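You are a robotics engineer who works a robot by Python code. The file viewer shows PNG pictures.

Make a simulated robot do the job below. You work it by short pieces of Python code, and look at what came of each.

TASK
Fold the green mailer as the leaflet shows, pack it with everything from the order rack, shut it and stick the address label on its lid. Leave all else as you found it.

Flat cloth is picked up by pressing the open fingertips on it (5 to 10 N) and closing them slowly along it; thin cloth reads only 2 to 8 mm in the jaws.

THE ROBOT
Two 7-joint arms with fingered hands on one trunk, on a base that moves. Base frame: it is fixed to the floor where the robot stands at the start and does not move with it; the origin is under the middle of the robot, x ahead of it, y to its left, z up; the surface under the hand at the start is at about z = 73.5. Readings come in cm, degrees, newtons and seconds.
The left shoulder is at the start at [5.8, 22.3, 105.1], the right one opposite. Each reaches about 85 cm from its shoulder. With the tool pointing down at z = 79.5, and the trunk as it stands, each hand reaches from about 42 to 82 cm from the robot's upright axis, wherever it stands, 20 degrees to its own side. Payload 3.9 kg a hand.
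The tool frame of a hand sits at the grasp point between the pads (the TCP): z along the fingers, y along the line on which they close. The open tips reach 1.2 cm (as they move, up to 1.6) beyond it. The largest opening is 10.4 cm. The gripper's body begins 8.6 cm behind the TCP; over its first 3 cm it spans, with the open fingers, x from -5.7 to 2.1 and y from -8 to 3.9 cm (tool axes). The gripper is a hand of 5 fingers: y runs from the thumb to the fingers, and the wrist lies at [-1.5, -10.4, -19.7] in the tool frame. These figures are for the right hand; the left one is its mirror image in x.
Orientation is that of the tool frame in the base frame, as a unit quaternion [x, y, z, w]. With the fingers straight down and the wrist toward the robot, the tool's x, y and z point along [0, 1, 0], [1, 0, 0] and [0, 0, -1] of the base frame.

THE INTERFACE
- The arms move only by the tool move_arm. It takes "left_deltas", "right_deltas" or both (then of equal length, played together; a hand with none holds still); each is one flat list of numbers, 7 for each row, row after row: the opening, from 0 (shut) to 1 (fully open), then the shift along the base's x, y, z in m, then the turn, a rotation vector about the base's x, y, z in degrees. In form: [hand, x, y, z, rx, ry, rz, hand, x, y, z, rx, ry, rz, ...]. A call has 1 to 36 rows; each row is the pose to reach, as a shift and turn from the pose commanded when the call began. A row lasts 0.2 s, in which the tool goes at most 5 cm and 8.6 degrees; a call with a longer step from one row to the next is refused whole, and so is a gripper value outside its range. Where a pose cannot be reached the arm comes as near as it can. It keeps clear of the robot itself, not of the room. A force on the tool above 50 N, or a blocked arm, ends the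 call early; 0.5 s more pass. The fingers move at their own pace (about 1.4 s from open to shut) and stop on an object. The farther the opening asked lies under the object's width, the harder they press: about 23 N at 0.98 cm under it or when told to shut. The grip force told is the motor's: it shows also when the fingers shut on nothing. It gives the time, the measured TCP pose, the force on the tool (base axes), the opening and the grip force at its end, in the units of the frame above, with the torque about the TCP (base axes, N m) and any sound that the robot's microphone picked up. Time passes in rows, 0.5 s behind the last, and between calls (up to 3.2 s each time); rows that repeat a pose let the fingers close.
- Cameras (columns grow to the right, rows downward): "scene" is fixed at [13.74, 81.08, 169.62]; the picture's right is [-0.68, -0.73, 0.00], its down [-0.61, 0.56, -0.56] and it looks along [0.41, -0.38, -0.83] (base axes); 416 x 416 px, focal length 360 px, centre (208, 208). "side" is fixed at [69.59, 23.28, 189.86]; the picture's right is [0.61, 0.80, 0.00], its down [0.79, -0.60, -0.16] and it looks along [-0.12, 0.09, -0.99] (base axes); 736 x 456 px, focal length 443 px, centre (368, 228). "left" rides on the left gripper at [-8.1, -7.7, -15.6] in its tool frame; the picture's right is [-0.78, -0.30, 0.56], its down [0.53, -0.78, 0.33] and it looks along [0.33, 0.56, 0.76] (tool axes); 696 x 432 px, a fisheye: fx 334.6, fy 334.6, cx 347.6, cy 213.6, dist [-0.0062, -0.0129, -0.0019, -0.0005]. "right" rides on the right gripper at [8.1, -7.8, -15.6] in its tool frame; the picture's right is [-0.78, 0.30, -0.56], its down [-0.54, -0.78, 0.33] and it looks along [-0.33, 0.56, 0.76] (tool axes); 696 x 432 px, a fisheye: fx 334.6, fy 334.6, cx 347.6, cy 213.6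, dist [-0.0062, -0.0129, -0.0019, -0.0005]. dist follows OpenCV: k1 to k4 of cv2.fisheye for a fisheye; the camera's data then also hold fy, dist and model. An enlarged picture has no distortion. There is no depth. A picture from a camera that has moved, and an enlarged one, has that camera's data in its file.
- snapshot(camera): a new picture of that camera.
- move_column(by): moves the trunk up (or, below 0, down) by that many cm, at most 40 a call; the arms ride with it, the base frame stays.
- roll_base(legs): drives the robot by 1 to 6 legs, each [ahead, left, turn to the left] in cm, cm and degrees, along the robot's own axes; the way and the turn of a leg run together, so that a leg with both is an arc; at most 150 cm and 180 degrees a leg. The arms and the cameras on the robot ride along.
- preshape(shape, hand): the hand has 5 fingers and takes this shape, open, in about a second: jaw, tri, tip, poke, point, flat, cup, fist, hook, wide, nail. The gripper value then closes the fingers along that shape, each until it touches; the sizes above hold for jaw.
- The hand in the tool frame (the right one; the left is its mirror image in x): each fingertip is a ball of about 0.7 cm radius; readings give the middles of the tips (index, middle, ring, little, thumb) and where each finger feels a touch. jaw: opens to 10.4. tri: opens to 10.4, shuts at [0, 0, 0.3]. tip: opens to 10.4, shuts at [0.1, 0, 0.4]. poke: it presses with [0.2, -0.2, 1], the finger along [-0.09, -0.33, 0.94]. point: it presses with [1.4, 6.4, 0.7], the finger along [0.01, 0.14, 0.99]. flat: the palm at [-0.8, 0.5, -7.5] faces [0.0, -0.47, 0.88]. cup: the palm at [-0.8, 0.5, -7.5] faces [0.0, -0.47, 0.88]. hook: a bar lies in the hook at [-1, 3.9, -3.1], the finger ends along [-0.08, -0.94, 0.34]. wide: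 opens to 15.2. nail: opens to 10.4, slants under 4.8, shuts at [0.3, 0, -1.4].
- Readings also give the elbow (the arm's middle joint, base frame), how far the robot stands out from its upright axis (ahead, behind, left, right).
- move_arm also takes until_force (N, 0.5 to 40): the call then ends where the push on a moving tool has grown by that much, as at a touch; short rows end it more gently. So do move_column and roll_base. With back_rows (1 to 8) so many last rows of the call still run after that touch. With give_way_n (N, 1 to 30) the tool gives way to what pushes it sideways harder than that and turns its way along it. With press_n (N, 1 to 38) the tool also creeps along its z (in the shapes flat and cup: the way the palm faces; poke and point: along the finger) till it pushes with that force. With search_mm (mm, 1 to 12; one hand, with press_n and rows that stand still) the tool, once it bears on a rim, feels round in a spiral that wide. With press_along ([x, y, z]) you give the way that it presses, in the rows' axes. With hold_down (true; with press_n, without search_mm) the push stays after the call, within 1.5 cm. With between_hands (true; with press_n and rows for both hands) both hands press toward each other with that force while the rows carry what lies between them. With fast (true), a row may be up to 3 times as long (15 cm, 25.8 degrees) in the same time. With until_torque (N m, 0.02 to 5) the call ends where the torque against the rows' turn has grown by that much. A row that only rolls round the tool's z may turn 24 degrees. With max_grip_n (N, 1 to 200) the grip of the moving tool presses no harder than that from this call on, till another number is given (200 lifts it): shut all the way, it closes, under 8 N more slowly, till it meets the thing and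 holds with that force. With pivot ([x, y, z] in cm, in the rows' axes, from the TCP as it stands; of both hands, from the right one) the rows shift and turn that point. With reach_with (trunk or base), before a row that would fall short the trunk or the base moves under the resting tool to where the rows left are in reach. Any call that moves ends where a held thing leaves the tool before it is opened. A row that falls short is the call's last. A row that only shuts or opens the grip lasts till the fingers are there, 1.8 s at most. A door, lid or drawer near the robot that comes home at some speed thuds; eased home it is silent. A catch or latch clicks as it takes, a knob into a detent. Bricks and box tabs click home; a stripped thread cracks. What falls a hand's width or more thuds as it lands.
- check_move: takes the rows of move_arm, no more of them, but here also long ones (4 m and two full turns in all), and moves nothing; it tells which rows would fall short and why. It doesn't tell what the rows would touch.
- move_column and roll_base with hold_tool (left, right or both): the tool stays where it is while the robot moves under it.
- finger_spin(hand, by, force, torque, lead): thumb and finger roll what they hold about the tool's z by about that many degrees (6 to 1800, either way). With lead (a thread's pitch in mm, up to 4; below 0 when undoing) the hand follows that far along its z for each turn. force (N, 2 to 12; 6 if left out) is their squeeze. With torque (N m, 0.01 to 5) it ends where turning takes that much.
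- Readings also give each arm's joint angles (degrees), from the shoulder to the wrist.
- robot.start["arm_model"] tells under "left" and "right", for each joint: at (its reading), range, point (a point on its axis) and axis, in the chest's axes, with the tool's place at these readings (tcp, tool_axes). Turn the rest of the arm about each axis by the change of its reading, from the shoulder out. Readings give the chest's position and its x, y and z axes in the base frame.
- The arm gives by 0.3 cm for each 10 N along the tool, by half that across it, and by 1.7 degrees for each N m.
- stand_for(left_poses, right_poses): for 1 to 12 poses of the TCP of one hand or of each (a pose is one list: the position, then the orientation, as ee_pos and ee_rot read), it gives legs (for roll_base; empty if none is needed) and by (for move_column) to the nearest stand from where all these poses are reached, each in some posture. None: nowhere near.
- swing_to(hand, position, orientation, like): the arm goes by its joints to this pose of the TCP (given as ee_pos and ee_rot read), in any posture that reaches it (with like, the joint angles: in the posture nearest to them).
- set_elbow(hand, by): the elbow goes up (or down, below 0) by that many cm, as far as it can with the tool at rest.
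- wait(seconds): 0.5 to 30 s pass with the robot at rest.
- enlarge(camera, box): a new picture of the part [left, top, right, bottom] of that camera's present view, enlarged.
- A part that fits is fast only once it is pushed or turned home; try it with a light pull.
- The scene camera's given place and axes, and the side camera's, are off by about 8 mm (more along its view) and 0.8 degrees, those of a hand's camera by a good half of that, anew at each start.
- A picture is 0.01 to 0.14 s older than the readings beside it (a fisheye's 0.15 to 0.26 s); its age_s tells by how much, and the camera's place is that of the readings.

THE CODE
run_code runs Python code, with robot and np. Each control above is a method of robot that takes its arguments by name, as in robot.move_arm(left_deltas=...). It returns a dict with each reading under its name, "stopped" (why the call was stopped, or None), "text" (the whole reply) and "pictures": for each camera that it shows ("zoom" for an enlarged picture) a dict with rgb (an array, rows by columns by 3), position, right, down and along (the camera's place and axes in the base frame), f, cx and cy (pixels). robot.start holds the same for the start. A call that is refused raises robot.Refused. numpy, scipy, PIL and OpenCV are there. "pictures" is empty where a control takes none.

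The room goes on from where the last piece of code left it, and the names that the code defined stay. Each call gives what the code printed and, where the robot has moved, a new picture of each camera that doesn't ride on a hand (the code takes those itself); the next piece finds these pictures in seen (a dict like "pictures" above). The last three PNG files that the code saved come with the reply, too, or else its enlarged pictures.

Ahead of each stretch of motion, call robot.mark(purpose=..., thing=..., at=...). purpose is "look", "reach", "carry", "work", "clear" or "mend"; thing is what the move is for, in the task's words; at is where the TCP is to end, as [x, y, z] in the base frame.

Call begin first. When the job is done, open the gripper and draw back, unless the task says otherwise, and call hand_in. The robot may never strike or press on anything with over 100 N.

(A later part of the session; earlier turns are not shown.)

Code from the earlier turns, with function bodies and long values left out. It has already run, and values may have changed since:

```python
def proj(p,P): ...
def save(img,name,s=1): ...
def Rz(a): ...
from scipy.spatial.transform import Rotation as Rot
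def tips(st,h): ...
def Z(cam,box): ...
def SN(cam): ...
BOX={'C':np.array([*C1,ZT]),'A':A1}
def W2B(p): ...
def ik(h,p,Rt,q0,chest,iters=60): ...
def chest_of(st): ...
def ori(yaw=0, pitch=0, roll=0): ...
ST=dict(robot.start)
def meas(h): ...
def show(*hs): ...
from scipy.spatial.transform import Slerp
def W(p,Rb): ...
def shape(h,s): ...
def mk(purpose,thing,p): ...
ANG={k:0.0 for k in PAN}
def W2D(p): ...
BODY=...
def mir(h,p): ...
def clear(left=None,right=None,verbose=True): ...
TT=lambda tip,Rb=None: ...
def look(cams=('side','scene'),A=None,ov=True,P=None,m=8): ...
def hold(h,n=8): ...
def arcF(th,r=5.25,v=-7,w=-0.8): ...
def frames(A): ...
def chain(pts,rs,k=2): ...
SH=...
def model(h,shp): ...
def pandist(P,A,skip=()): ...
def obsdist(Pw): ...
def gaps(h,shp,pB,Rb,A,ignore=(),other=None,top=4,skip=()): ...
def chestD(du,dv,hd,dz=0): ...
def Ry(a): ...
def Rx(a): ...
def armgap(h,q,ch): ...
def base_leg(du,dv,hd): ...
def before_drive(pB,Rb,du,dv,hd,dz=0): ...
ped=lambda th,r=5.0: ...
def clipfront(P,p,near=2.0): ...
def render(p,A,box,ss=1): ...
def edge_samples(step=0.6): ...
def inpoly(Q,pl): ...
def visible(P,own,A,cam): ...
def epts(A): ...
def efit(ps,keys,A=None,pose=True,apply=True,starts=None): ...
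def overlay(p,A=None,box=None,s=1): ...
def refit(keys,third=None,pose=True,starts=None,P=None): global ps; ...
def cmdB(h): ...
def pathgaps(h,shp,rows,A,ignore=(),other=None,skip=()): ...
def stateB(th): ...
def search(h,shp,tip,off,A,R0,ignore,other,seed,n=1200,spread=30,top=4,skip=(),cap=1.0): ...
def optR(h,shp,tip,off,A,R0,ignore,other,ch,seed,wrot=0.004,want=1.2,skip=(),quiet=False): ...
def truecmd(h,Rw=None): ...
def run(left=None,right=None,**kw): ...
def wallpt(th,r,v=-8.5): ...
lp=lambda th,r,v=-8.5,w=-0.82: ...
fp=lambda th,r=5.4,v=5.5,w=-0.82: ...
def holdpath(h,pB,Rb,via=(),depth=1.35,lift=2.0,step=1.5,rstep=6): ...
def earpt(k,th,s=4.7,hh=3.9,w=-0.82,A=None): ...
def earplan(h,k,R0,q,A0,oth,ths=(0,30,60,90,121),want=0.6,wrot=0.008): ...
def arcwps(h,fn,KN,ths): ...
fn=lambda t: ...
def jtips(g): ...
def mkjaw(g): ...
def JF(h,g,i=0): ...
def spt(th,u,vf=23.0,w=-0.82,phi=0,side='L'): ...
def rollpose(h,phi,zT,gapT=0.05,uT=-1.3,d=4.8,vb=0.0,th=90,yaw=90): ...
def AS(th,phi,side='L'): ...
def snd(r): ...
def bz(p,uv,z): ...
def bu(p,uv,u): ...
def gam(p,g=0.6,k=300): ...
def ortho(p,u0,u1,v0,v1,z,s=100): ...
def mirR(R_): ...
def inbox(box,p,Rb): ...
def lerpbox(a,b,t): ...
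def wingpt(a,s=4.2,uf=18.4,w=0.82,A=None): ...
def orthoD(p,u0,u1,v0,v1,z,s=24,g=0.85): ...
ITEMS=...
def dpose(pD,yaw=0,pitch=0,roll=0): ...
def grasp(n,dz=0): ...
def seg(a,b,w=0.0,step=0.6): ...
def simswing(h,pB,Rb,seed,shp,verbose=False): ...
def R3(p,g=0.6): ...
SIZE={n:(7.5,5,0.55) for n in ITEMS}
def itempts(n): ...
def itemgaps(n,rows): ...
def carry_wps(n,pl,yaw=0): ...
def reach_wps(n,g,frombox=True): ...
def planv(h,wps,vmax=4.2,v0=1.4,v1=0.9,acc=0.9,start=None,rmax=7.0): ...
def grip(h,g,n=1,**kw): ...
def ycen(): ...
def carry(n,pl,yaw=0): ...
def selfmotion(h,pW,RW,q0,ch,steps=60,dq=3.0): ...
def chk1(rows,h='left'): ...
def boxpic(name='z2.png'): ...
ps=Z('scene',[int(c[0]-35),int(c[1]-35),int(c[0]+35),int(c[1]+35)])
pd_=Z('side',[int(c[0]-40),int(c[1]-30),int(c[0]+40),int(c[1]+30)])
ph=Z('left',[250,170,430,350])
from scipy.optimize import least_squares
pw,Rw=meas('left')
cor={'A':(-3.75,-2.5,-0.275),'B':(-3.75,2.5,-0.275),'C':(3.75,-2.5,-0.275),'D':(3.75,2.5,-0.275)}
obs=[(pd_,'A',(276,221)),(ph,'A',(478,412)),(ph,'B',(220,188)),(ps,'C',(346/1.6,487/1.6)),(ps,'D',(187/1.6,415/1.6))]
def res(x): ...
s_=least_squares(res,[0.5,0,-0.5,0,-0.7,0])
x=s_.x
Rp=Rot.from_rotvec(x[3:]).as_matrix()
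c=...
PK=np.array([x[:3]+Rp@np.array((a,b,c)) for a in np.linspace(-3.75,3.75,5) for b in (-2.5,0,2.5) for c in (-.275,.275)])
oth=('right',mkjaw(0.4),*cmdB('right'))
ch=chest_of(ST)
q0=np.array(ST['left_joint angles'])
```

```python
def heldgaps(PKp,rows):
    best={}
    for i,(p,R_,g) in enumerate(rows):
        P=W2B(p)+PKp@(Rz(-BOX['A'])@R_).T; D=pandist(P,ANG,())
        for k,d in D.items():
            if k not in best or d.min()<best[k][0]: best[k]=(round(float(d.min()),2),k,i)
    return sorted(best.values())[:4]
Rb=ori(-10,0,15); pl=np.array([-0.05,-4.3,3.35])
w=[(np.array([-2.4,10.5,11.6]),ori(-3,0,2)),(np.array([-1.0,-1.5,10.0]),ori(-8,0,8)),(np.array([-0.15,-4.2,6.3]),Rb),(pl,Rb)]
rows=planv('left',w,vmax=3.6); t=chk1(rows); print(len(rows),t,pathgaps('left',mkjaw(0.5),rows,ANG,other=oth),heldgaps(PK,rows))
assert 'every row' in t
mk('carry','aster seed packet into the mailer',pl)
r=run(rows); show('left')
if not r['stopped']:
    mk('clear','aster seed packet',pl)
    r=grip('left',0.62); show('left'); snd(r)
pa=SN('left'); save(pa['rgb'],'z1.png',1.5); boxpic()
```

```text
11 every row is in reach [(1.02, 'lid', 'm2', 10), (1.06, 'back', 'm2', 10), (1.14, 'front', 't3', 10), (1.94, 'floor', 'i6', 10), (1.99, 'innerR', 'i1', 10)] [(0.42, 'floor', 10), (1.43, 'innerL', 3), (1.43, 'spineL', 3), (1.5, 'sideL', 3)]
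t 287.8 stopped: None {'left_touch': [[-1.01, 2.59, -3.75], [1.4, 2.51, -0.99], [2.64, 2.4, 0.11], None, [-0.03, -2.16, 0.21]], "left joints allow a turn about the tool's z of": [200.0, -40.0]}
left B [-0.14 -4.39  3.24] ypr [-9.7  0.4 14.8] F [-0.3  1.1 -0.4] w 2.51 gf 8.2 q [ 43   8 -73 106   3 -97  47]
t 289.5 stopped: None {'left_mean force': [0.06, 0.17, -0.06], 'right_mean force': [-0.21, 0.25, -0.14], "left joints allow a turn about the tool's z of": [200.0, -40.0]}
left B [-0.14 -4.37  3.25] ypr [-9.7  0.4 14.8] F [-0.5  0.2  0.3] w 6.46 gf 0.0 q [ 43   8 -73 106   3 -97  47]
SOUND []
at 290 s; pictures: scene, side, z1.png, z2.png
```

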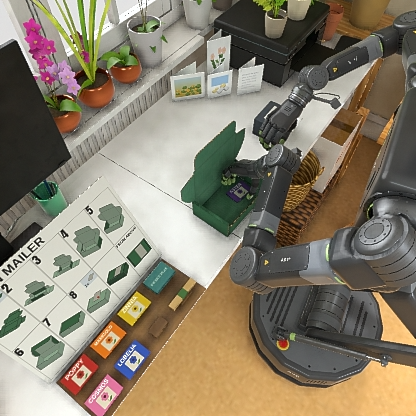

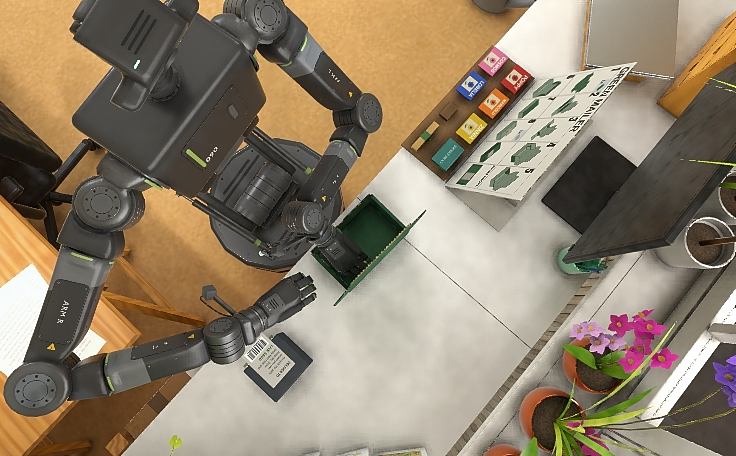

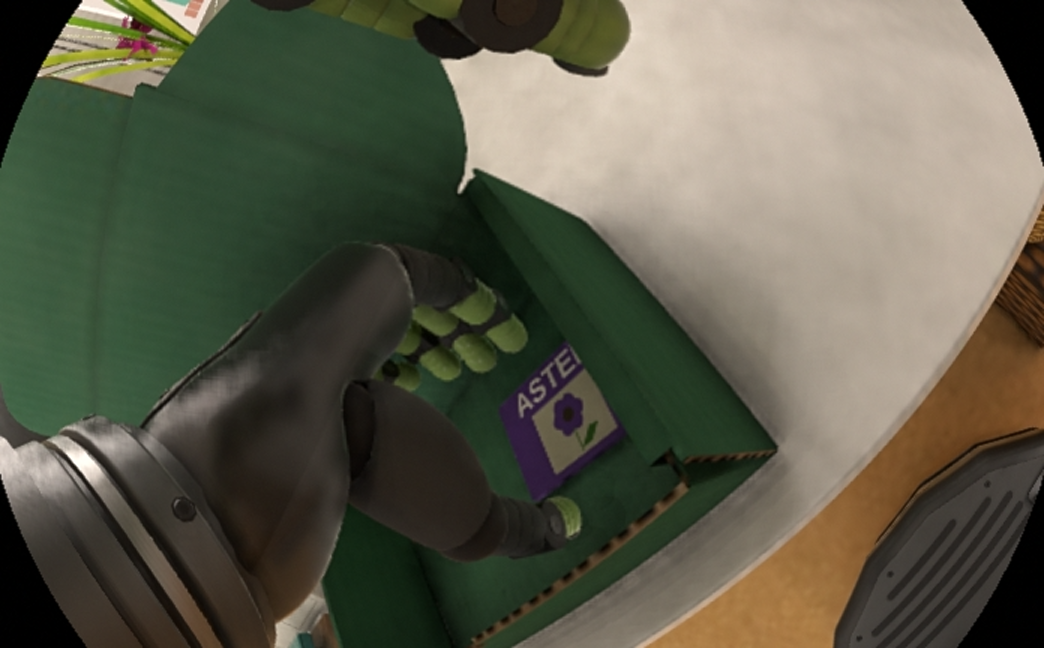

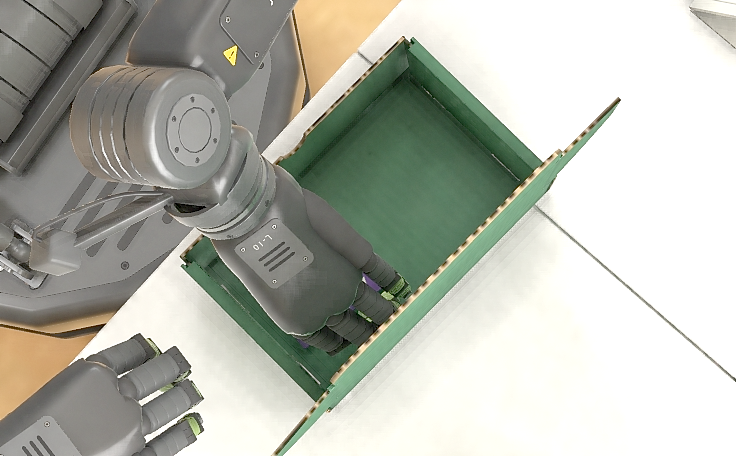

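```python
print(SH.keys())
for k,v in SH['nail'].items(): print(k,[(np.round(c,1).tolist(),r) for c,r in v])
print(BODY)
pa=SN('left'); 
for uv in [(499,409),(533,501),(568,343)]: print(bz(pa,np.array(uv)/1.5,0.75))
pr=SN('side'); save(orthoD(Z('side',[395,35,545,185]),-19,-2,27,69,2.45,22),'z1.png')
```

```text
dict_keys(['nail', 'poke', 'jaw0.55', 'jaw0.57', 'jaw0.60', 'jaw0.61', 'jaw0.59', 'jaw0.54', 'jaw0.44', 'jaw0.29', 'jaw0.18', 'jaw0.07', 'jaw1.00', 'jaw0.11', 'jaw0.20', 'jaw0.04', 'jaw0.13', 'jaw0.23', 'jaw0.32', 'jaw0.41', 'jaw0.50', 'jaw0.70', 'jaw0.79', 'jaw0.80', 'jaw0.10', 'jaw0.62', 'jaw0.15', 'jaw0.26', 'jaw0.35', 'jaw0.38', 'jaw0.40', 'jaw0.52', 'jaw0.64'])
m [([-0.3, 2.7, -7.5], np.float64(1.05)), ([-0.2, 2.8, -5.2], np.float64(0.95)), ([-0.1, 2.8, -3.0], np.float64(0.85)), ([-0.2, 1.4, -3.1], np.float64(0.815)), ([-0.2, 0.0, -3.2], np.float64(0.78)), ([-0.6, -0.2, -4.0], np.float64(0.74)), ([-0.9, -0.5, -4.7], 0.7)]
r [([-2.4, 2.4, -7.8], np.float64(1.05)), ([-2.3, 2.4, -5.6], np.float64(0.95)), ([-2.2, 2.5, -3.4], np.float64(0.85)), ([-2.2, 1.2, -3.6], np.float64(0.815)), ([-2.2, -0.1, -3.7], np.float64(0.78)), ([-2.4, -0.4, -4.6], np.float64(0.74)), ([-2.5, -0.6, -5.5], 0.7)]
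l [([-4.4, 2.0, -8.2], np.float64(1.05)), ([-4.2, 2.0, -6.0], np.float64(0.95)), ([-4.1, 2.1, -3.9], np.float64(0.85)), ([-4.0, 0.9, -4.1], np.float64(0.815)), ([-3.8, -0.3, -4.3], np.float64(0.78)), ([-3.7, -0.6, -5.2], np.float64(0.74)), ([-3.6, -0.8, -6.1], 0.7)]
i [([1.8, 2.5, -7.8], np.float64(1.05)), ([1.8, 3.8, -5.9], np.float64(0.95)), ([1.7, 5.2, -4.1], np.float64(0.85)), ([1.4, 4.7, -3.0], np.float64(0.815)), ([1.1, 4.2, -1.9], np.float64(0.78)), ([0.6, 3.4, -1.6], np.float64(0.74)), ([0.1, 2.7, -1.4], 0.7)]
t [([0.5, -3.7, -9.7], np.float64(1.45)), ([0.5, -4.1, -7.6], np.float64(1.325)), ([0.5, -4.4, -5.5], np.float64(1.2)), ([0.8, -4.8, -3.8], np.float64(1.05)), ([1.0, -5.3, -2.2], np.float64(0.9)), ([0.6, -4.2, -1.8], np.float64(0.8)), ([0.2, -3.0, -1.4], 0.7)]
[((-1.5, -10.4, -19.7), 5.0), ((-1.5, -7.4, -15.7), 3.7), ((-1.5, -5.5, -13.3), 3.5), ((0.3, -2.2, -11), 2.0), ((-3.4, -2.2, -11), 2.3), ((0.6, 1, -8.8), 1.7), ((-1.7, 1.2, -8.6), 1.8), ((-4, 0.8, -9), 1.7), ((8.5, -8.4, -16.5), 2.2), ((0.3, -4.3, -9), 1.6)]
[ 3.38063614 -1.38090337  0.75      ]
[-1.28756367 -0.90373823  0.75      ]
[ 2.70308862 -6.51260174  0.75      ]
at 290 s; pictures: z1.png
```

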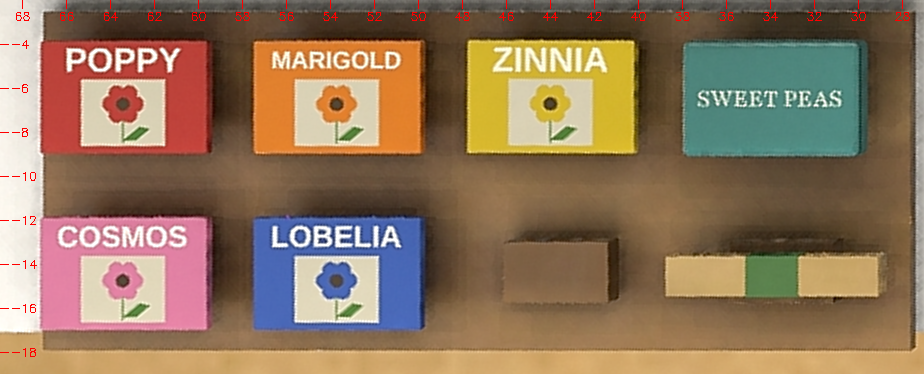

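```python
def exit_wps(back,g,Rend=None):
    c,Rc=cmdB('left'); R1=ori(0,0,0); sl=Slerp([0,1],Rot.from_matrix([Rc,R1]))
    return [(np.array([c[0],c[1]+0.1,max(6.0,c[2]+2.2)]),Rc),(np.array([-1.1,c[1]+(3.0 if c[1]<0 else 1.2),9.6]),sl(0.4).as_matrix()),(np.array([-2.8 if back else -4.0,19.5,10.2]),R1,g)]
n='lobelia'; ph_,Rh=grasp(n,5.0)
w=exit_wps(False,0.7)+[(ph_+[0.5,-4,1.2],Rh,0.95),(ph_,Rh,1.0)]
rows=planv('left',w); 
r2=planv('left',[(*grasp(n,0.2),0.63)],start=rows[-1]); r3=planv('left',carry_wps(n,(0,-4.9,2)),start=r2[-1])
print(len(rows),chk1(rows),'|',chk1(rows+r2+r3))
print([ (i,gaps('left',mkjaw(round(g,1)),W2B(p_),Rz(-BOX['A'])@R_,ANG,top=1)[0]) for i,(p_,R_,g) in enumerate(rows)])
mk('reach','lobelia seed packet from the order rack',grasp(n)[0])
r=run(rows); show('left')
if not r['stopped']: shape('left','tri')
pa=SN('left'); save(pa['rgb'],'z1.png',1.5); boxpic()
```

```text
19 every row is in reach | every row is in reach
[(0, (0.82, 'lid', 'm3')), (1, (0.91, 'lid', 'm3')), (2, (1.58, 'lid', 'm2')), (3, (2.45, 'lid', 'm2')), (4, (2.54, 'front', 't6')), (5, (2.2, 'innerL', 'm6')), (6, (2.71, 'sideL', 'i6')), (7, (4.77, 'wingL', 'i3')), (8, (6.92, 'wingL', 'i2')), (9, (5.93, 'rack', 'm6')), (10, (5.45, 'rack', 'm6')), (11, (5.3, 'rack', 'm6')), (12, (5.09, 'rack', 'm6')), (13, (4.83, 'rack', 'm6')), (14, (4.5, 'rack', 'm6')), (15, (4.18, 'rack', 'm6')), (16, (3.73, 'rack', 'm6')), (17, (3.16, 'rack', 'm6')), (18, (2.88, 'rack', 'm6'))]
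t 294.3 stopped: None {"left joints allow a turn about the tool's z of": [140.0, 0.0]}
left B [-9.79 52.91  7.5 ] ypr [ 3.5  0.1 -0.2] F [-0.1 -0.6 -0.6] w 9.99 gf 0.0 q [  5  90 -24  91  99 -30 -13]
left tri [[-0.93, 6.03, 0.36], [0.81, 5.88, 0.41], [2.51, -0.73, -4.96], [3.67, -0.98, -5.73], [-0.09, -5.89, 0.16]] 10.12
at 295 s; pictures: scene, side, z1.png, z2.png
```

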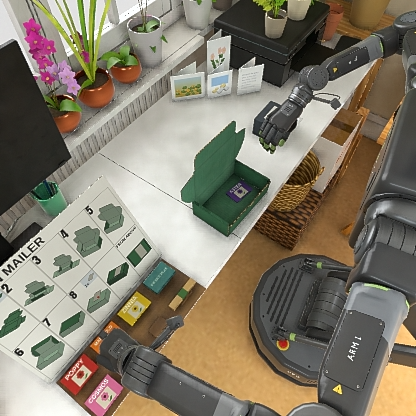

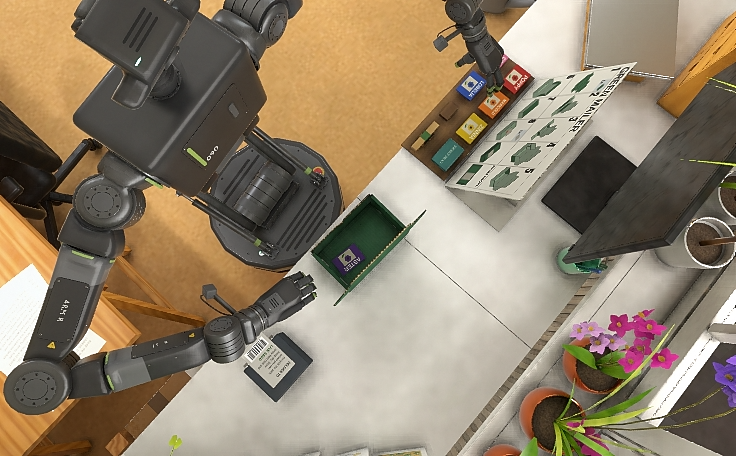

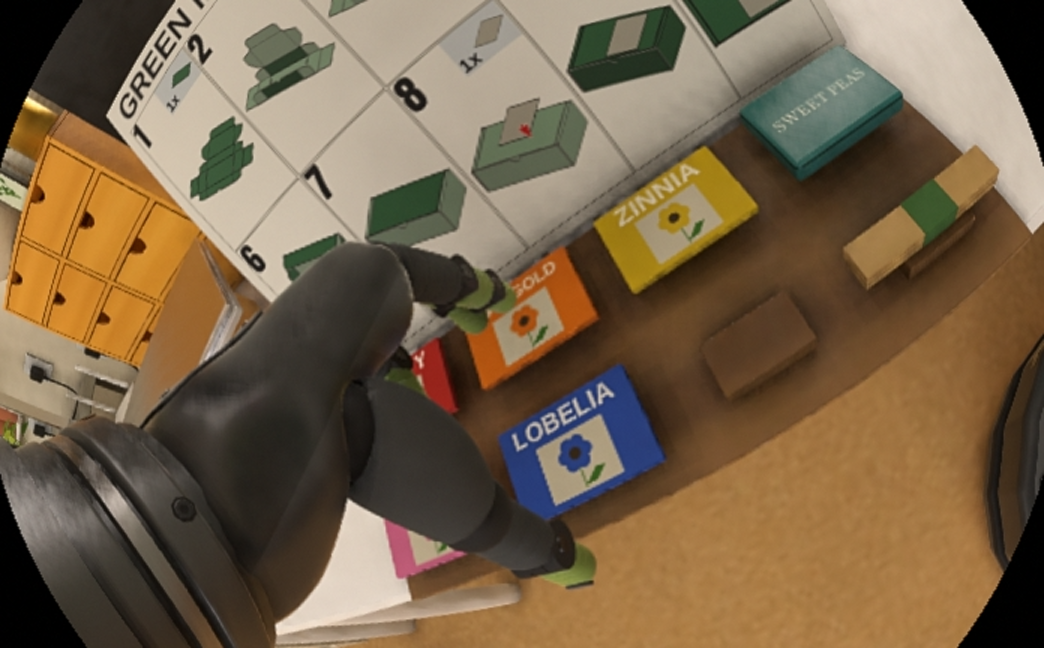

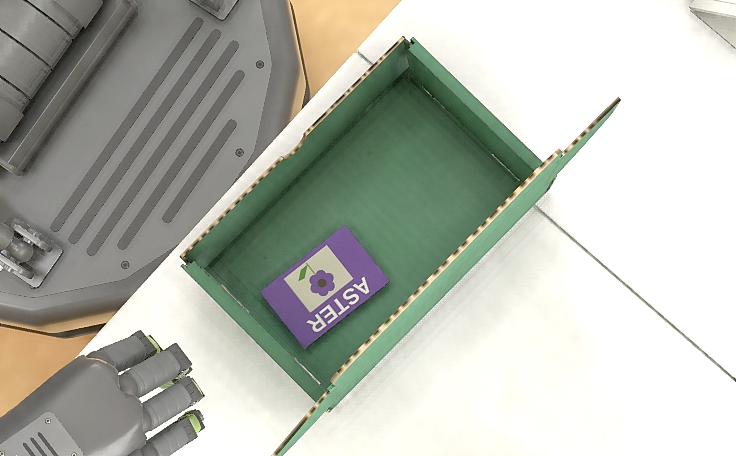

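```python
def grasp(n,dz=0):
    u,v,z,w=ITEMS[n]; return dpose((u,v,z+0.5+dz))
def mktri(g):
    k=mkjaw(g); M=dict(SH[k]); M['r']=SH['nail']['r']; M['l']=SH['nail']['l']
    for f in 'im': M[f]=[(c+np.array([0.3*i/6,0,0]),r) for i,(c,r) in enumerate(M[f])]
    SH['tri%.2f'%g]=M; return 'tri%.2f'%g
def itempts(n):
    L,Wd,H=SIZE[n]; top={'tin':3.5,'bundle':3.25}.get(n,2.45); zt=ITEMS[n][2]+0.5
    return np.array([(x,y,zt-z) for x in np.linspace(-L/2,L/2,5) for y in (-Wd/2,0,Wd/2) for z in (top,top-H)])
n='lobelia'; g=0.6
r2=planv('left',[(*grasp(n,1.6),g),(*grasp(n),g)],v0=1.2,v1=0.7,acc=0.5,vmax=2.5); pl=(0.5,-5.0,1.7)
r3=planv('left',carry_wps(n,pl,-5),start=r2[-1]); t=chk1(r2+r3); print(len(r2),t)
assert 'every row' in t
r=run(r2); show('left'); print(np.array([W2D(t) for t in tips(ST,'left')]).round(2))
if not r['stopped'] and np.linalg.norm(ST['left_wrist_force'])<3:
    r=grip('left',0.0,max_grip_n=5); show('left'); print(ST['left_fingertips']); print(np.array([W2D(t) for t in tips(ST,'left')]).round(2))
ph=Z('left',[250,170,430,350]); save(gam(ph),'z3.png')
```

```text
6 every row is in reach
t 297.0 stopped: None {"left joints allow a turn about the tool's z of": [100.0, 0.0]}
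left B [-9.79 53.25  2.79] ypr [ 3.6  0.1 -0.3] F [-0.   0.5 -0.5] w 6.48 gf 5.0 q [  6  82 -25  86  94 -30 -16]
[[-10.38  52.8    2.38]
 [-10.67  54.41   2.36]
 [-15.02  56.05   8.35]
 [-15.03  57.26   8.95]
 [-18.22  53.46   2.48]]
t 298.3 stopped: None {'left_mean force': [-0.12, -0.02, 0.14], 'left_touch': [[-0.94, 2.2, 0.31], [0.89, 2.22, 0.39], None, None, [-0.03, -2.85, 0.31]], 'right_mean force': [-0.01, -0.04, -0.05], "left joints allow a turn about the tool's z of": [100.0, 0.0]}
left B [-9.81 53.25  2.8 ] ypr [ 3.5  0.1 -0.2] F [ 0.2 -0.5 -0.2] w 4.63 gf 5.3 q [  6  82 -25  87  94 -30 -16]
[[-0.86, 2.82, 0.35], [0.87, 2.72, 0.42], [2.5, -0.68, -5.79], [3.61, -0.78, -6.4], [-0.02, -3.51, 0.34]]
[[-11.5   52.72   2.46]
 [-11.6   54.45   2.38]
 [-15.    56.11   8.58]
 [-15.1   57.22   9.18]
 [-17.83  53.56   2.46]]
at 298 s; pictures: scene, side, z3.png
```

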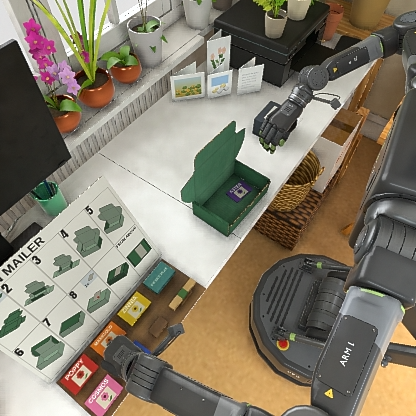

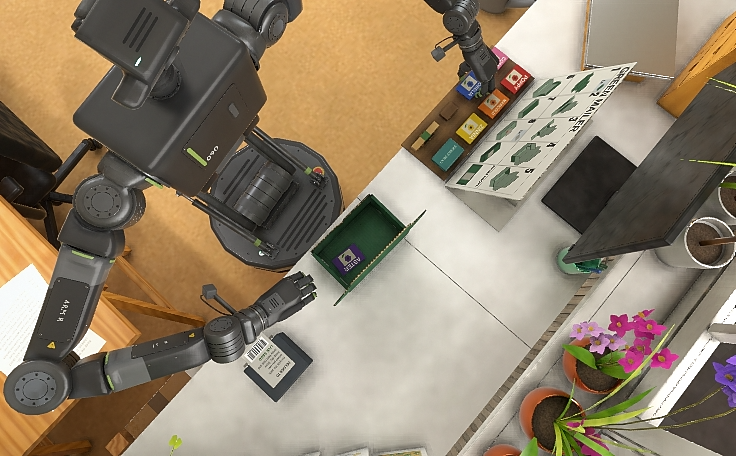

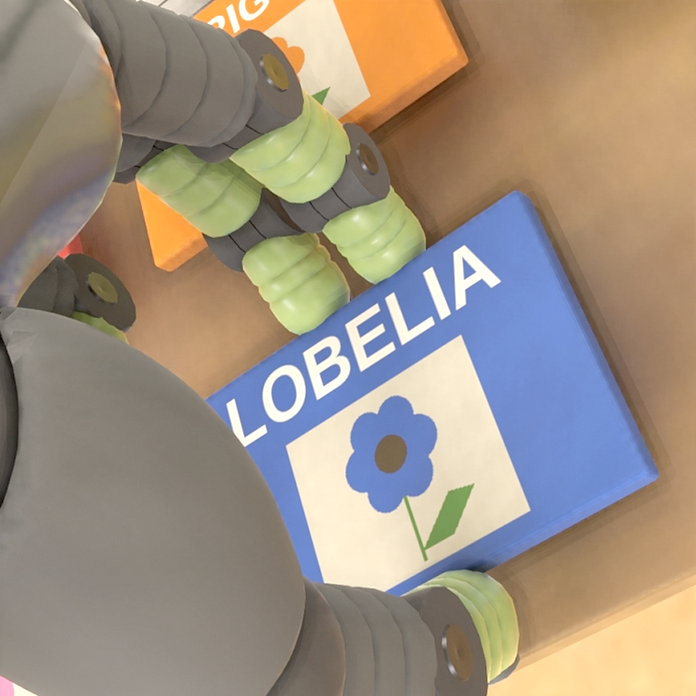

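```python
def carry(n,pl,yaw=0,gopen=0.58,wmin=4.2,w=None):
    pl=np.array(pl,float); rows=planv('left',w or carry_wps(n,pl,yaw)); t=chk1(rows)
    print(len(rows),'rows',t,pathgaps('left',mktri(gopen),rows[3:],ANG)[:4],itemgaps(n,rows[3:])[:3])
    assert 'every row' in t
    mk('carry',n+' into the mailer',pl)
    r=run(rows); show('left')
    if not r['stopped'] and ST['left_width']>wmin:
        mk('clear',n,pl); r=grip('left',gopen); snd(r); return True
    return False
ok=carry('lobelia',(0.05,-4.8,2.05),-3); show('left')
pa=SN('left'); save(pa['rgb'],'z1.png',1.5)
```

```text
20 rows every row is in reach [(0.61, 'back', 'm2', 15), (0.61, 'lid', 'm2', 15), (0.75, 'floor', 'm6', 16), (0.95, 'desk', 'm6', 16)] [(1.1, 'floor', 16), (1.3, 'desk', 16), (1.48, 'innerR', 16)]
t 303.5 stopped: None {'left_touch': [[-0.94, 2.12, 0.35], [0.77, 2.03, 0.33], None, None, [-0.03, -3.02, 0.23]], "left joints allow a turn about the tool's z of": [220.0, -50.0]}
left B [ 0.12 -4.96  2.06] ypr [-2.9  0.1 -0.1] F [0.2 0.1 0.7] w 4.59 gf 5.1 q [ 37  11 -65 108   6 -89  54]
SOUND []
t 305.0 stopped: None {'left_mean force': [-0.13, -0.12, 0.11], 'right_mean force': [0.06, 0.15, 0.15], "left joints allow a turn about the tool's z of": [220.0, -50.0]}
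left B [ 0.11 -4.98  2.07] ypr [-2.9  0.1 -0.1] F [0.6 0.1 0.1] w 6.05 gf 0.0 q [ 37  11 -65 108   6 -89  54]
at 305 s; pictures: scene, side, z1.png
```

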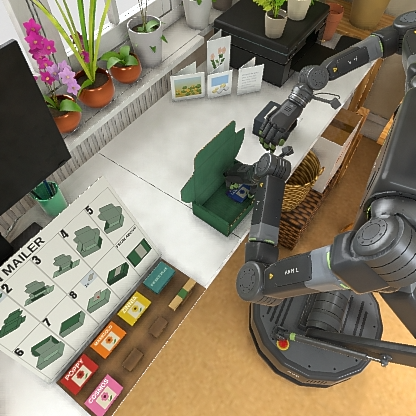

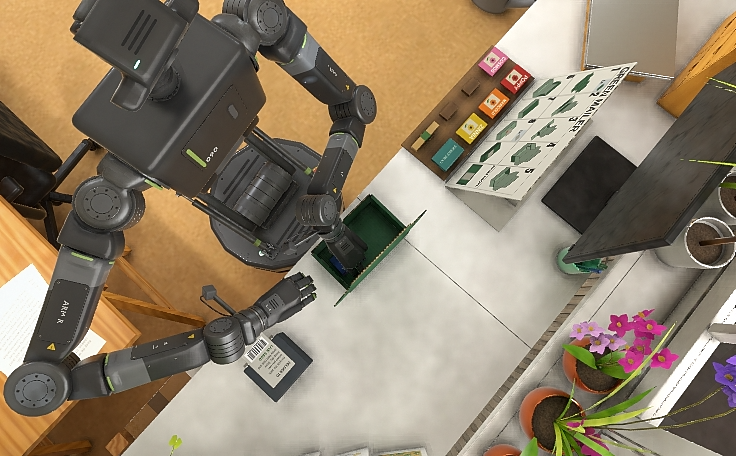

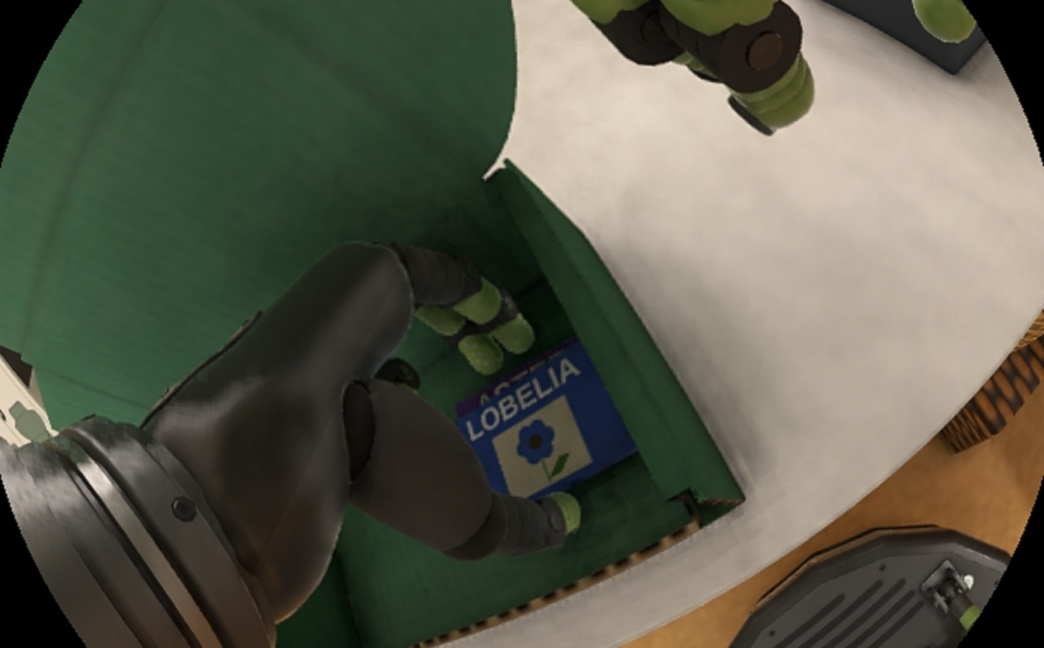

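```python
def pick(n,g=0.6,dz=-0.08,force=5):
    back=ITEMS[n][0]>-10; p,R_=grasp(n,dz)
    w=exit_wps(back,g)+[(np.array([p[0]-(0.8 if back else -0.5),p[1]-3,7.8]),R_,g),(p+[0,0,2.0],R_,g),(p,R_,g)]
    rows=planv('left',w,v1=0.6,acc=0.8); r3=planv('left',carry_wps(n,(0,4,2)),start=rows[-1]); t=chk1(rows); t2=chk1(rows+r3)
    print(n,len(rows),t,'|',t2,[x for x in pathgaps('left',mktri(g),rows,ANG) if x[1] not in('floor','desk')])
    assert 'every row' in t and 'every row' in t2
    mk('reach',n+' from the order rack',p); r=run(rows); show('left')
    T=np.array([W2D(t) for t in tips(ST,'left')])[[0,1,4]]; print(T.round(2).tolist())
    if r['stopped'] or np.linalg.norm(ST['left_wrist_force'])>3 or abs(T[:,2].mean()-ITEMS[n][2]-0.12)>0.33: return False
    r=grip('left',0.0,max_grip_n=force); show('left'); print(ST['left_fingertips'])
    tc=r.get('left_touch'); return tc is not None and all(tc[i] is not None for i in (0,1,4)) and abs(ST['left_width']-ITEMS[n][3]+0.35)<0.4
if pick('cosmos'):
    ok=carry('cosmos',(0.05,4.1,1.5)); print(ok)
pa=SN('left'); save(pa['rgb'],'z1.png',1.5)
```

```text
cosmos 23 every row is in reach | every row is in reach [(-0.74, 'rack', 'i5', 22), (0.58, 'lid', 'm2', 0), (0.65, 'back', 'm3', 0), (1.13, 'front', 't3', 0)]
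t 310.9 stopped: None {"left joints allow a turn about the tool's z of": [30.0, -20.0]}
left B [-10.4   63.07   2.76] ypr [ 3.7 -0.2 -0.1] F [ 0.1  0.3 -0.2] w 6.22 gf 0.0 q [ 18  71 -18  60 100 -48 -43]
[[-10.54, 62.57, 2.34], [-10.53, 64.26, 2.4], [-18.2, 63.42, 2.57]]
t 312.0 stopped: None {'left_mean force': [0.02, 0.0, 0.04], 'left_touch': [[-0.87, 2.43, 0.44], [0.85, 2.4, 0.39], None, None, [0.02, -2.7, 0.35]], 'right_mean force': [0.08, -0.05, -0.28], "left joints allow a turn about the tool's z of": [30.0, -20.0]}
left B [-10.36  62.99   2.6 ] ypr [ 3.7 -0.2 -0.1] F [-0.1  0.5  0.3] w 4.69 gf 4.8 q [ 19  71 -20  60 101 -47 -43]
[[-0.81, 2.83, 0.48], [0.81, 3.04, 0.4], [2.45, -0.72, -5.74], [3.65, -0.77, -6.34], [0.11, -3.22, 0.36]]
21 rows every row is in reach [(0.2, 'floor', 'm6', 17), (0.4, 'desk', 'm6', 17), (0.65, 'back', 'm2', 16), (0.65, 'lid', 'm2', 15)] [(0.55, 'floor', 17), (0.75, 'desk', 17), (2.09, 'innerL', 13)]
t 317.3 stopped: None {'left_touch': [[-0.91, 2.41, 0.32], [0.85, 2.44, 0.44], None, None, [-0.01, -2.64, 0.23]], "left joints allow a turn about the tool's z of": [230.0, -60.0]}
left B [0.14 4.1  1.53] ypr [ 0.  -0.1 -0.1] F [ 0.6  0.2 -0.6] w 4.62 gf 4.7 q [ 34  23 -58 113  10 -84  51]
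SOUND []
True
at 319 s; pictures: scene, side, z1.png
```

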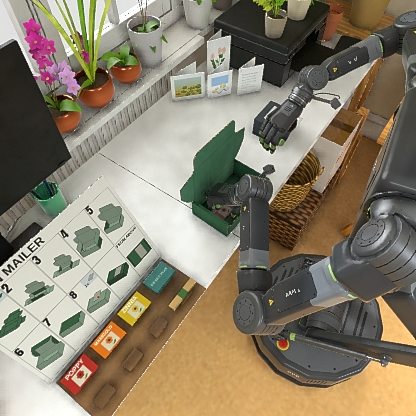

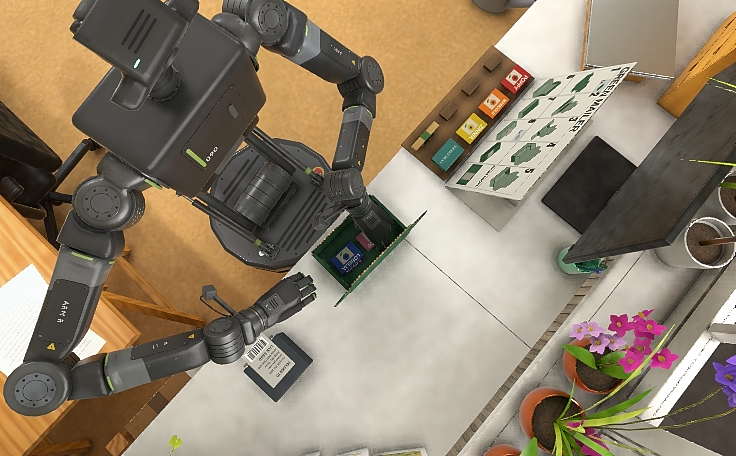

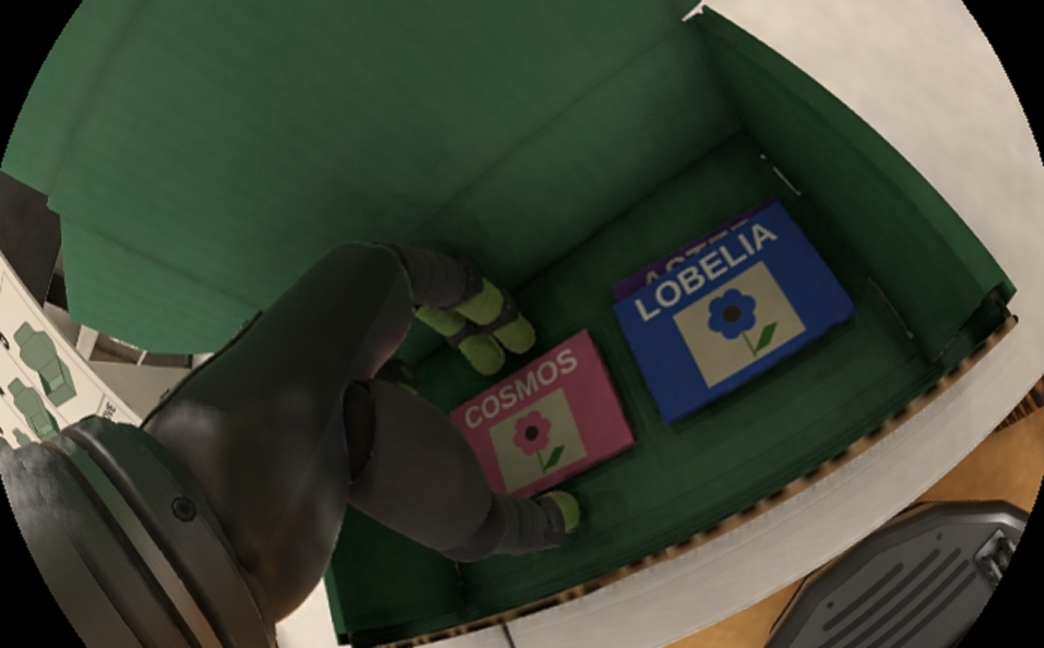

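```python
if pick('poppy'):
    ok=carry('poppy',(0.05,4.1,1.95)); print(ok)
pa=SN('left'); save(pa['rgb'],'z1.png',1.5)
```

```text
poppy 21 every row is in reach | every row is in reach [(-0.77, 'rack', 't5', 20), (0.6, 'back', 'm2', 0), (0.6, 'lid', 'm2', 0), (1.03, 'front', 't3', 0), (1.09, 'innerL', 'l2', 0)]
t 324.4 stopped: None {"left joints allow a turn about the tool's z of": [10.0, -120.0]}
left B [-2.34 63.6   2.69] ypr [ 3.4 -0.  -0.2] F [-0.3  0.1  1. ] w 6.21 gf 0.1 q [ 44  56 -22  40  83 -57 -48]
[[-2.42, 62.5, 2.24], [-2.44, 64.35, 2.27], [-10.11, 63.46, 2.39]]
t 325.9 stopped: None {'left_mean force': [0.01, 0.22, 0.04], 'left_touch': [[-0.96, 2.43, 0.32], [0.91, 2.37, 0.39], None, None, [-0.09, -2.76, 0.3]], 'right_mean force': [-0.14, -0.07, -0.16], "left joints allow a turn about the tool's z of": [10.0, -120.0]}
left B [-2.4  63.59  2.74] ypr [ 3.4 -0.  -0.2] F [-0.2  0.3  0.6] w 4.7 gf 5.5 q [ 44  56 -22  40  83 -57 -48]
[[-0.91, 2.98, 0.46], [0.92, 2.98, 0.35], [2.48, -0.69, -5.96], [3.61, -0.78, -6.68], [-0.02, -3.21, 0.3]]
20 rows every row is in reach [(0.64, 'back', 'm2', 15), (0.64, 'lid', 'm2', 15), (0.65, 'floor', 'm6', 16), (0.85, 'desk', 'm6', 16)] [(1.0, 'floor', 16), (1.2, 'desk', 16), (1.96, 'innerL', 13)]
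t 330.9 stopped: None {'left_touch': [[-0.88, 2.53, 0.37], [0.92, 2.38, 0.4], None, None, [-0.01, -2.69, 0.27]], "left joints allow a turn about the tool's z of": [230.0, -50.0]}
left B [0.02 3.97 2.04] ypr [ 0.2 -0.2  0.2] F [-0.1 -0.7  0.9] w 4.7 gf 4.9 q [ 34  23 -58 114  10 -85  51]
SOUND []
True
at 332 s; pictures: scene, side, z1.png
```

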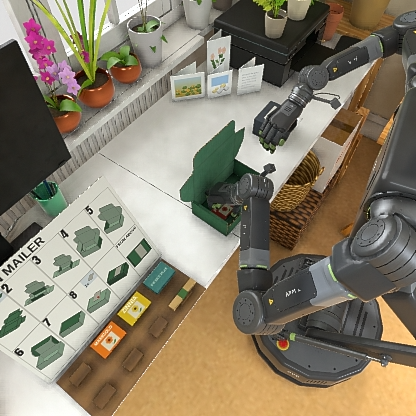

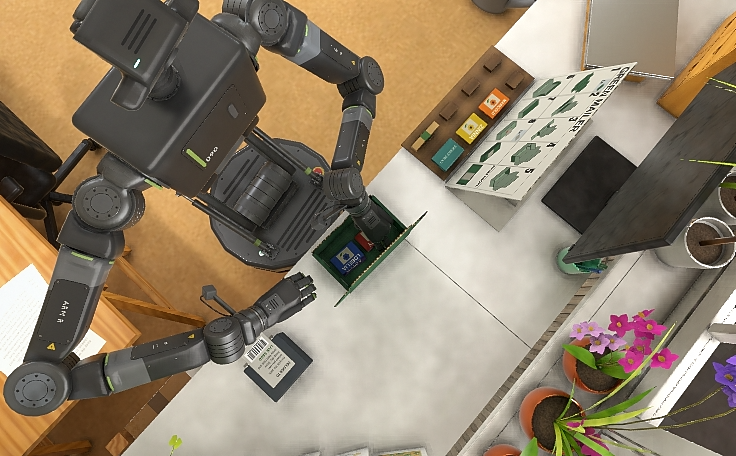

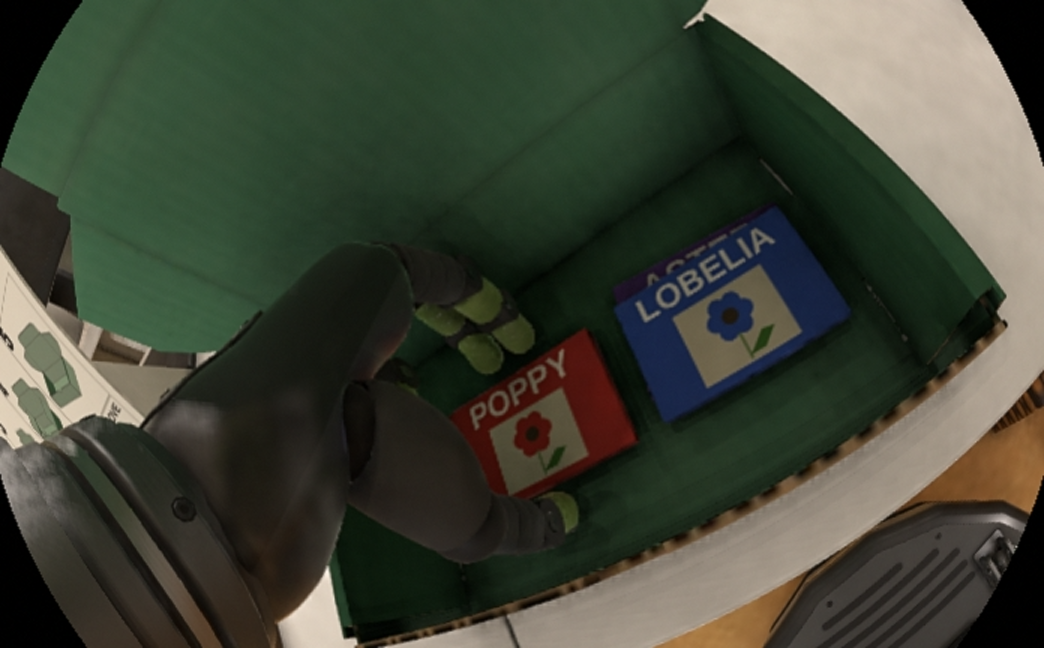

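```python
ok=False
if pick('marigold'):
    ok=carry('marigold',(0.05,4.1,2.45)); print(ok)
pa=SN('left'); save(pa['rgb'],'z1.png',1.2)
if ok and pick('zinnia'):
    ok=carry('zinnia',(0.05,4.1,3.0)); print(ok)
pa=SN('left'); save(pa['rgb'],'z2.png',1.5)
```

```text
marigold 19 every row is in reach | every row is in reach [(-0.77, 'rack', 't5', 18), (0.6, 'lid', 'm2', 0), (0.64, 'back', 'm2', 0), (1.1, 'front', 't3', 0), (1.13, 'innerL', 'l2', 0)]
t 337.3 stopped: None {"left joints allow a turn about the tool's z of": [50.0, -150.0]}
left B [-1.78 53.84  2.65] ypr [ 3.4  0.1 -0.1] F [ 0.3 -0.6 -0.3] w 6.08 gf 0.0 q [ 27  63 -24  72  77 -49 -18]
[[-2.48, 52.77, 2.31], [-2.44, 54.49, 2.26], [-10.14, 53.68, 2.4]]
t 338.5 stopped: None {'left_mean force': [-0.11, -0.16, 0.18], 'left_touch': [[-0.87, 2.46, 0.39], [0.82, 2.34, 0.46], None, None, [0.08, -2.58, 0.39]], 'right_mean force': [0.12, 0.15, -0.03], "left joints allow a turn about the tool's z of": [50.0, -150.0]}
left B [-1.79 53.84  2.66] ypr [ 3.4  0.1 -0.1] F [ 0.1 -0.1  0.7] w 4.68 gf 5.3 q [ 27  63 -24  72  77 -49 -18]
[[-0.87, 3.02, 0.42], [0.9, 2.97, 0.4], [2.56, -0.67, -5.71], [3.54, -0.81, -6.43], [-0.06, -3.19, 0.36]]
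18 rows every row is in reach [(0.64, 'lid', 'm2', 13), (0.65, 'back', 'm2', 14), (1.05, 'front', 't3', 14), (1.1, 'innerL', 'l2', 14)] [(1.5, 'floor', 14), (1.7, 'desk', 14), (1.87, 'innerL', 11)]
t 343.3 stopped: None {'left_touch': [[-0.86, 2.39, 0.45], [0.83, 2.38, 0.43], None, None, [0.0, -2.75, 0.28]], "left joints allow a turn about the tool's z of": [230.0, -50.0]}
left B [-0.06  3.95  2.33] ypr [-0.1 -0.   0. ] F [ 0.3 -0.7 -0.5] w 4.68 gf 5.0 q [ 34  23 -58 115  10 -86  51]
SOUND []
True
zinnia 16 every row is in reach | every row is in reach [(-0.77, 'rack', 't5', 15), (0.61, 'lid', 'm2', 0), (0.66, 'back', 'm3', 0), (1.21, 'leaflet', 'm5', 15), (1.29, 'innerL', 'l2', 0)]
t 349.2 stopped: None {"left joints allow a turn about the tool's z of": [120.0, -110.0]}
left B [-1.27 44.18  2.6 ] ypr [3.4 0.2 0.1] F [-0.1  0.6  1.1] w 6.02 gf 0.1 q [ 22  64 -27  92  61 -47   7]
[[-2.54, 43.12, 2.23], [-2.58, 44.79, 2.12], [-10.23, 44.07, 2.32]]
t 350.4 stopped: None {'left_mean force': [0.08, 0.03, 0.01], 'left_touch': [[-0.87, 2.53, 0.36], [0.77, 2.5, 0.36], None, None, [-0.06, -2.6, 0.3]], 'right_mean force': [0.0, 0.04, -0.15], "left joints allow a turn about the tool's z of": [120.0, -110.0]}
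left B [-1.29 44.17  2.58] ypr [3.4 0.2 0.1] F [-0.2 -0.2 -0.4] w 4.7 gf 4.9 q [ 22  64 -27  92  61 -47   7]
[[-0.93, 3.03, 0.44], [0.82, 2.97, 0.41], [2.42, -0.71, -5.8], [3.59, -0.75, -6.42], [0.01, -3.17, 0.32]]
16 rows every row is in reach [(0.64, 'back', 'm2', 12), (0.64, 'lid', 'm2', 12), (1.1, 'front', 't3', 12), (1.1, 'innerL', 'l2', 12)] [(1.8, 'innerL', 9), (1.8, 'spineL', 9), (2.05, 'floor', 12)]
t 354.8 stopped: None {'left_touch': [[-0.83, 2.48, 0.37], [0.8, 2.52, 0.47], None, None, [0.05, -2.54, 0.26]], "left joints allow a turn about the tool's z of": [230.0, -50.0]}
left B [0.05 4.09 3.01] ypr [ 0. -0.  0.] F [ 0.  -1.2 -0.7] w 4.61 gf 5.1 q [ 35  23 -57 115  11 -87  51]
SOUND []
True
at 356 s; pictures: scene, side, z1.png, z2.png
```

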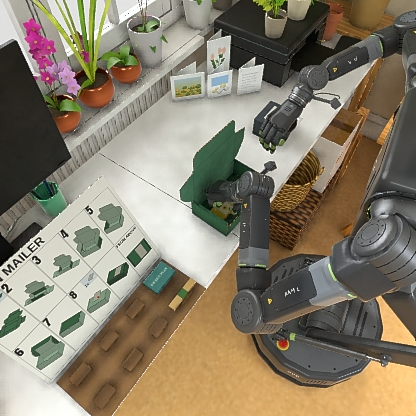

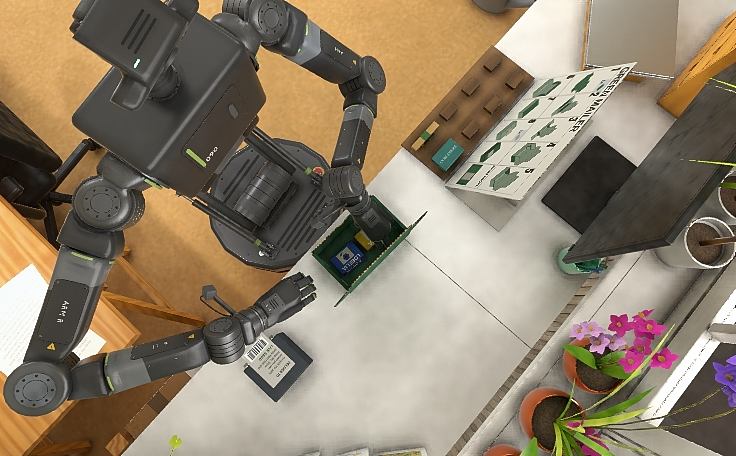

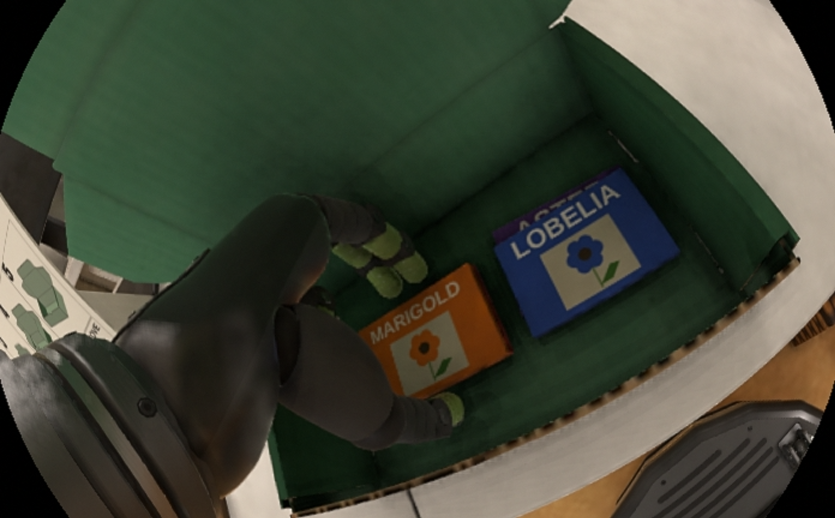

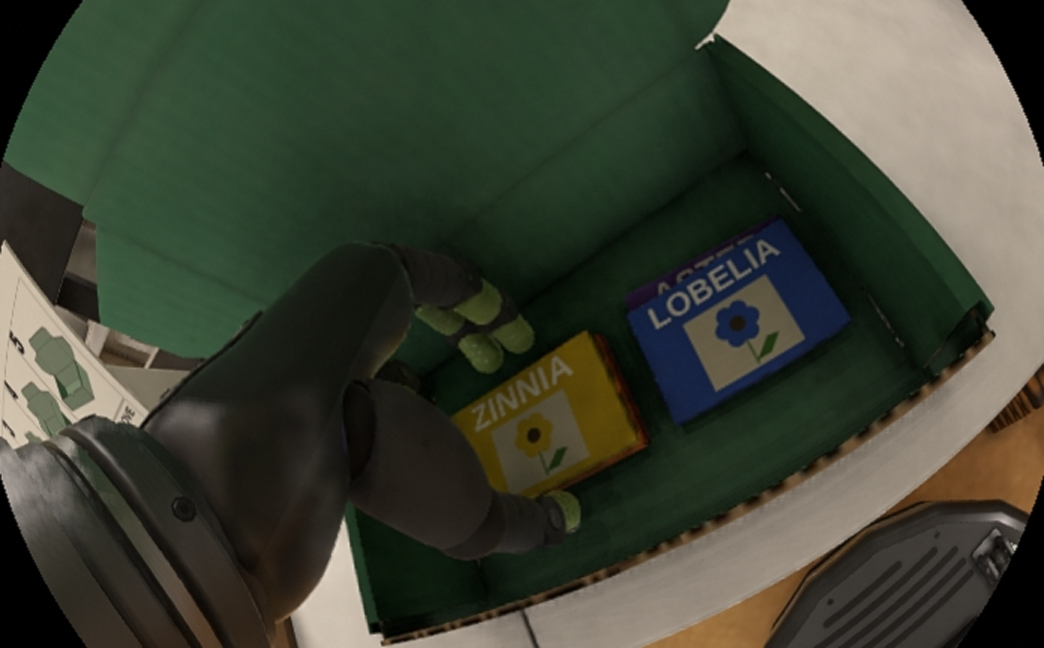

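```python
ok=False
if pick('tin',g=0.61,dz=0.0,force=8):
    ok=carry('tin',(0.0,-4.45,2.75),gopen=0.59); print(ok)
pa=SN('left'); save(pa['rgb'],'z2.png',1.5)
```

```text
tin 14 every row is in reach | every row is in reach [(-0.7, 'rack', 't6', 12), (0.59, 'lid', 'm2', 0), (0.66, 'back', 'm3', 0), (1.31, 'front', 't4', 0), (1.44, 'leaflet', 'm5', 13)]
t 359.7 stopped: None {"left joints allow a turn about the tool's z of": [180.0, -80.0]}
left B [-0.68 33.88  3.21] ypr [ 3.2 -0.  -0.2] F [0.2 0.6 0.1] w 6.4 gf 0.0 q [ 24  58 -31 106  44 -57  26]
[[-2.62, 32.76, 2.9], [-2.61, 34.48, 2.84], [-10.41, 33.68, 3.02]]
t 361.2 stopped: None {'left_mean force': [0.1, 0.21, 0.01], 'left_touch': [[-0.92, 2.33, 0.44], [0.85, 2.38, 0.43], None, None, [0.07, -2.82, 0.28]], 'right_mean force': [0.47, -0.05, -0.01], "left joints allow a turn about the tool's z of": [180.0, -80.0]}
left B [-0.67 33.87  3.19] ypr [ 3.2 -0.1 -0.1] F [-0.1  0.5 -0.4] w 4.56 gf 8.0 q [ 24  58 -31 106  44 -57  26]
[[-0.84, 2.87, 0.4], [0.81, 2.84, 0.47], [2.47, -0.78, -6.12], [3.67, -0.82, -6.6], [-0.02, -3.43, 0.25]]
15 rows every row is in reach [(0.67, 'back', 'm2', 11), (0.67, 'lid', 'm2', 10), (1.0, 'front', 't3', 11), (1.45, 'floor', 'm6', 11)] [(1.35, 'floor', 11), (1.55, 'desk', 11), (1.75, 'innerR', 11)]
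t 364.7 stopped: None {'left_touch': [[-0.91, 2.31, 0.33], [0.77, 2.45, 0.36], None, None, [-0.11, -2.88, 0.33]], "left joints allow a turn about the tool's z of": [230.0, -40.0]}
left B [-0.09 -4.7   2.71] ypr [ 0.  -0.1 -0.1] F [-0.4 -0.1  0.3] w 4.58 gf 8.2 q [ 38  10 -66 108   5 -91  57]
SOUND []
True
at 366 s; pictures: scene, side, z2.png
```

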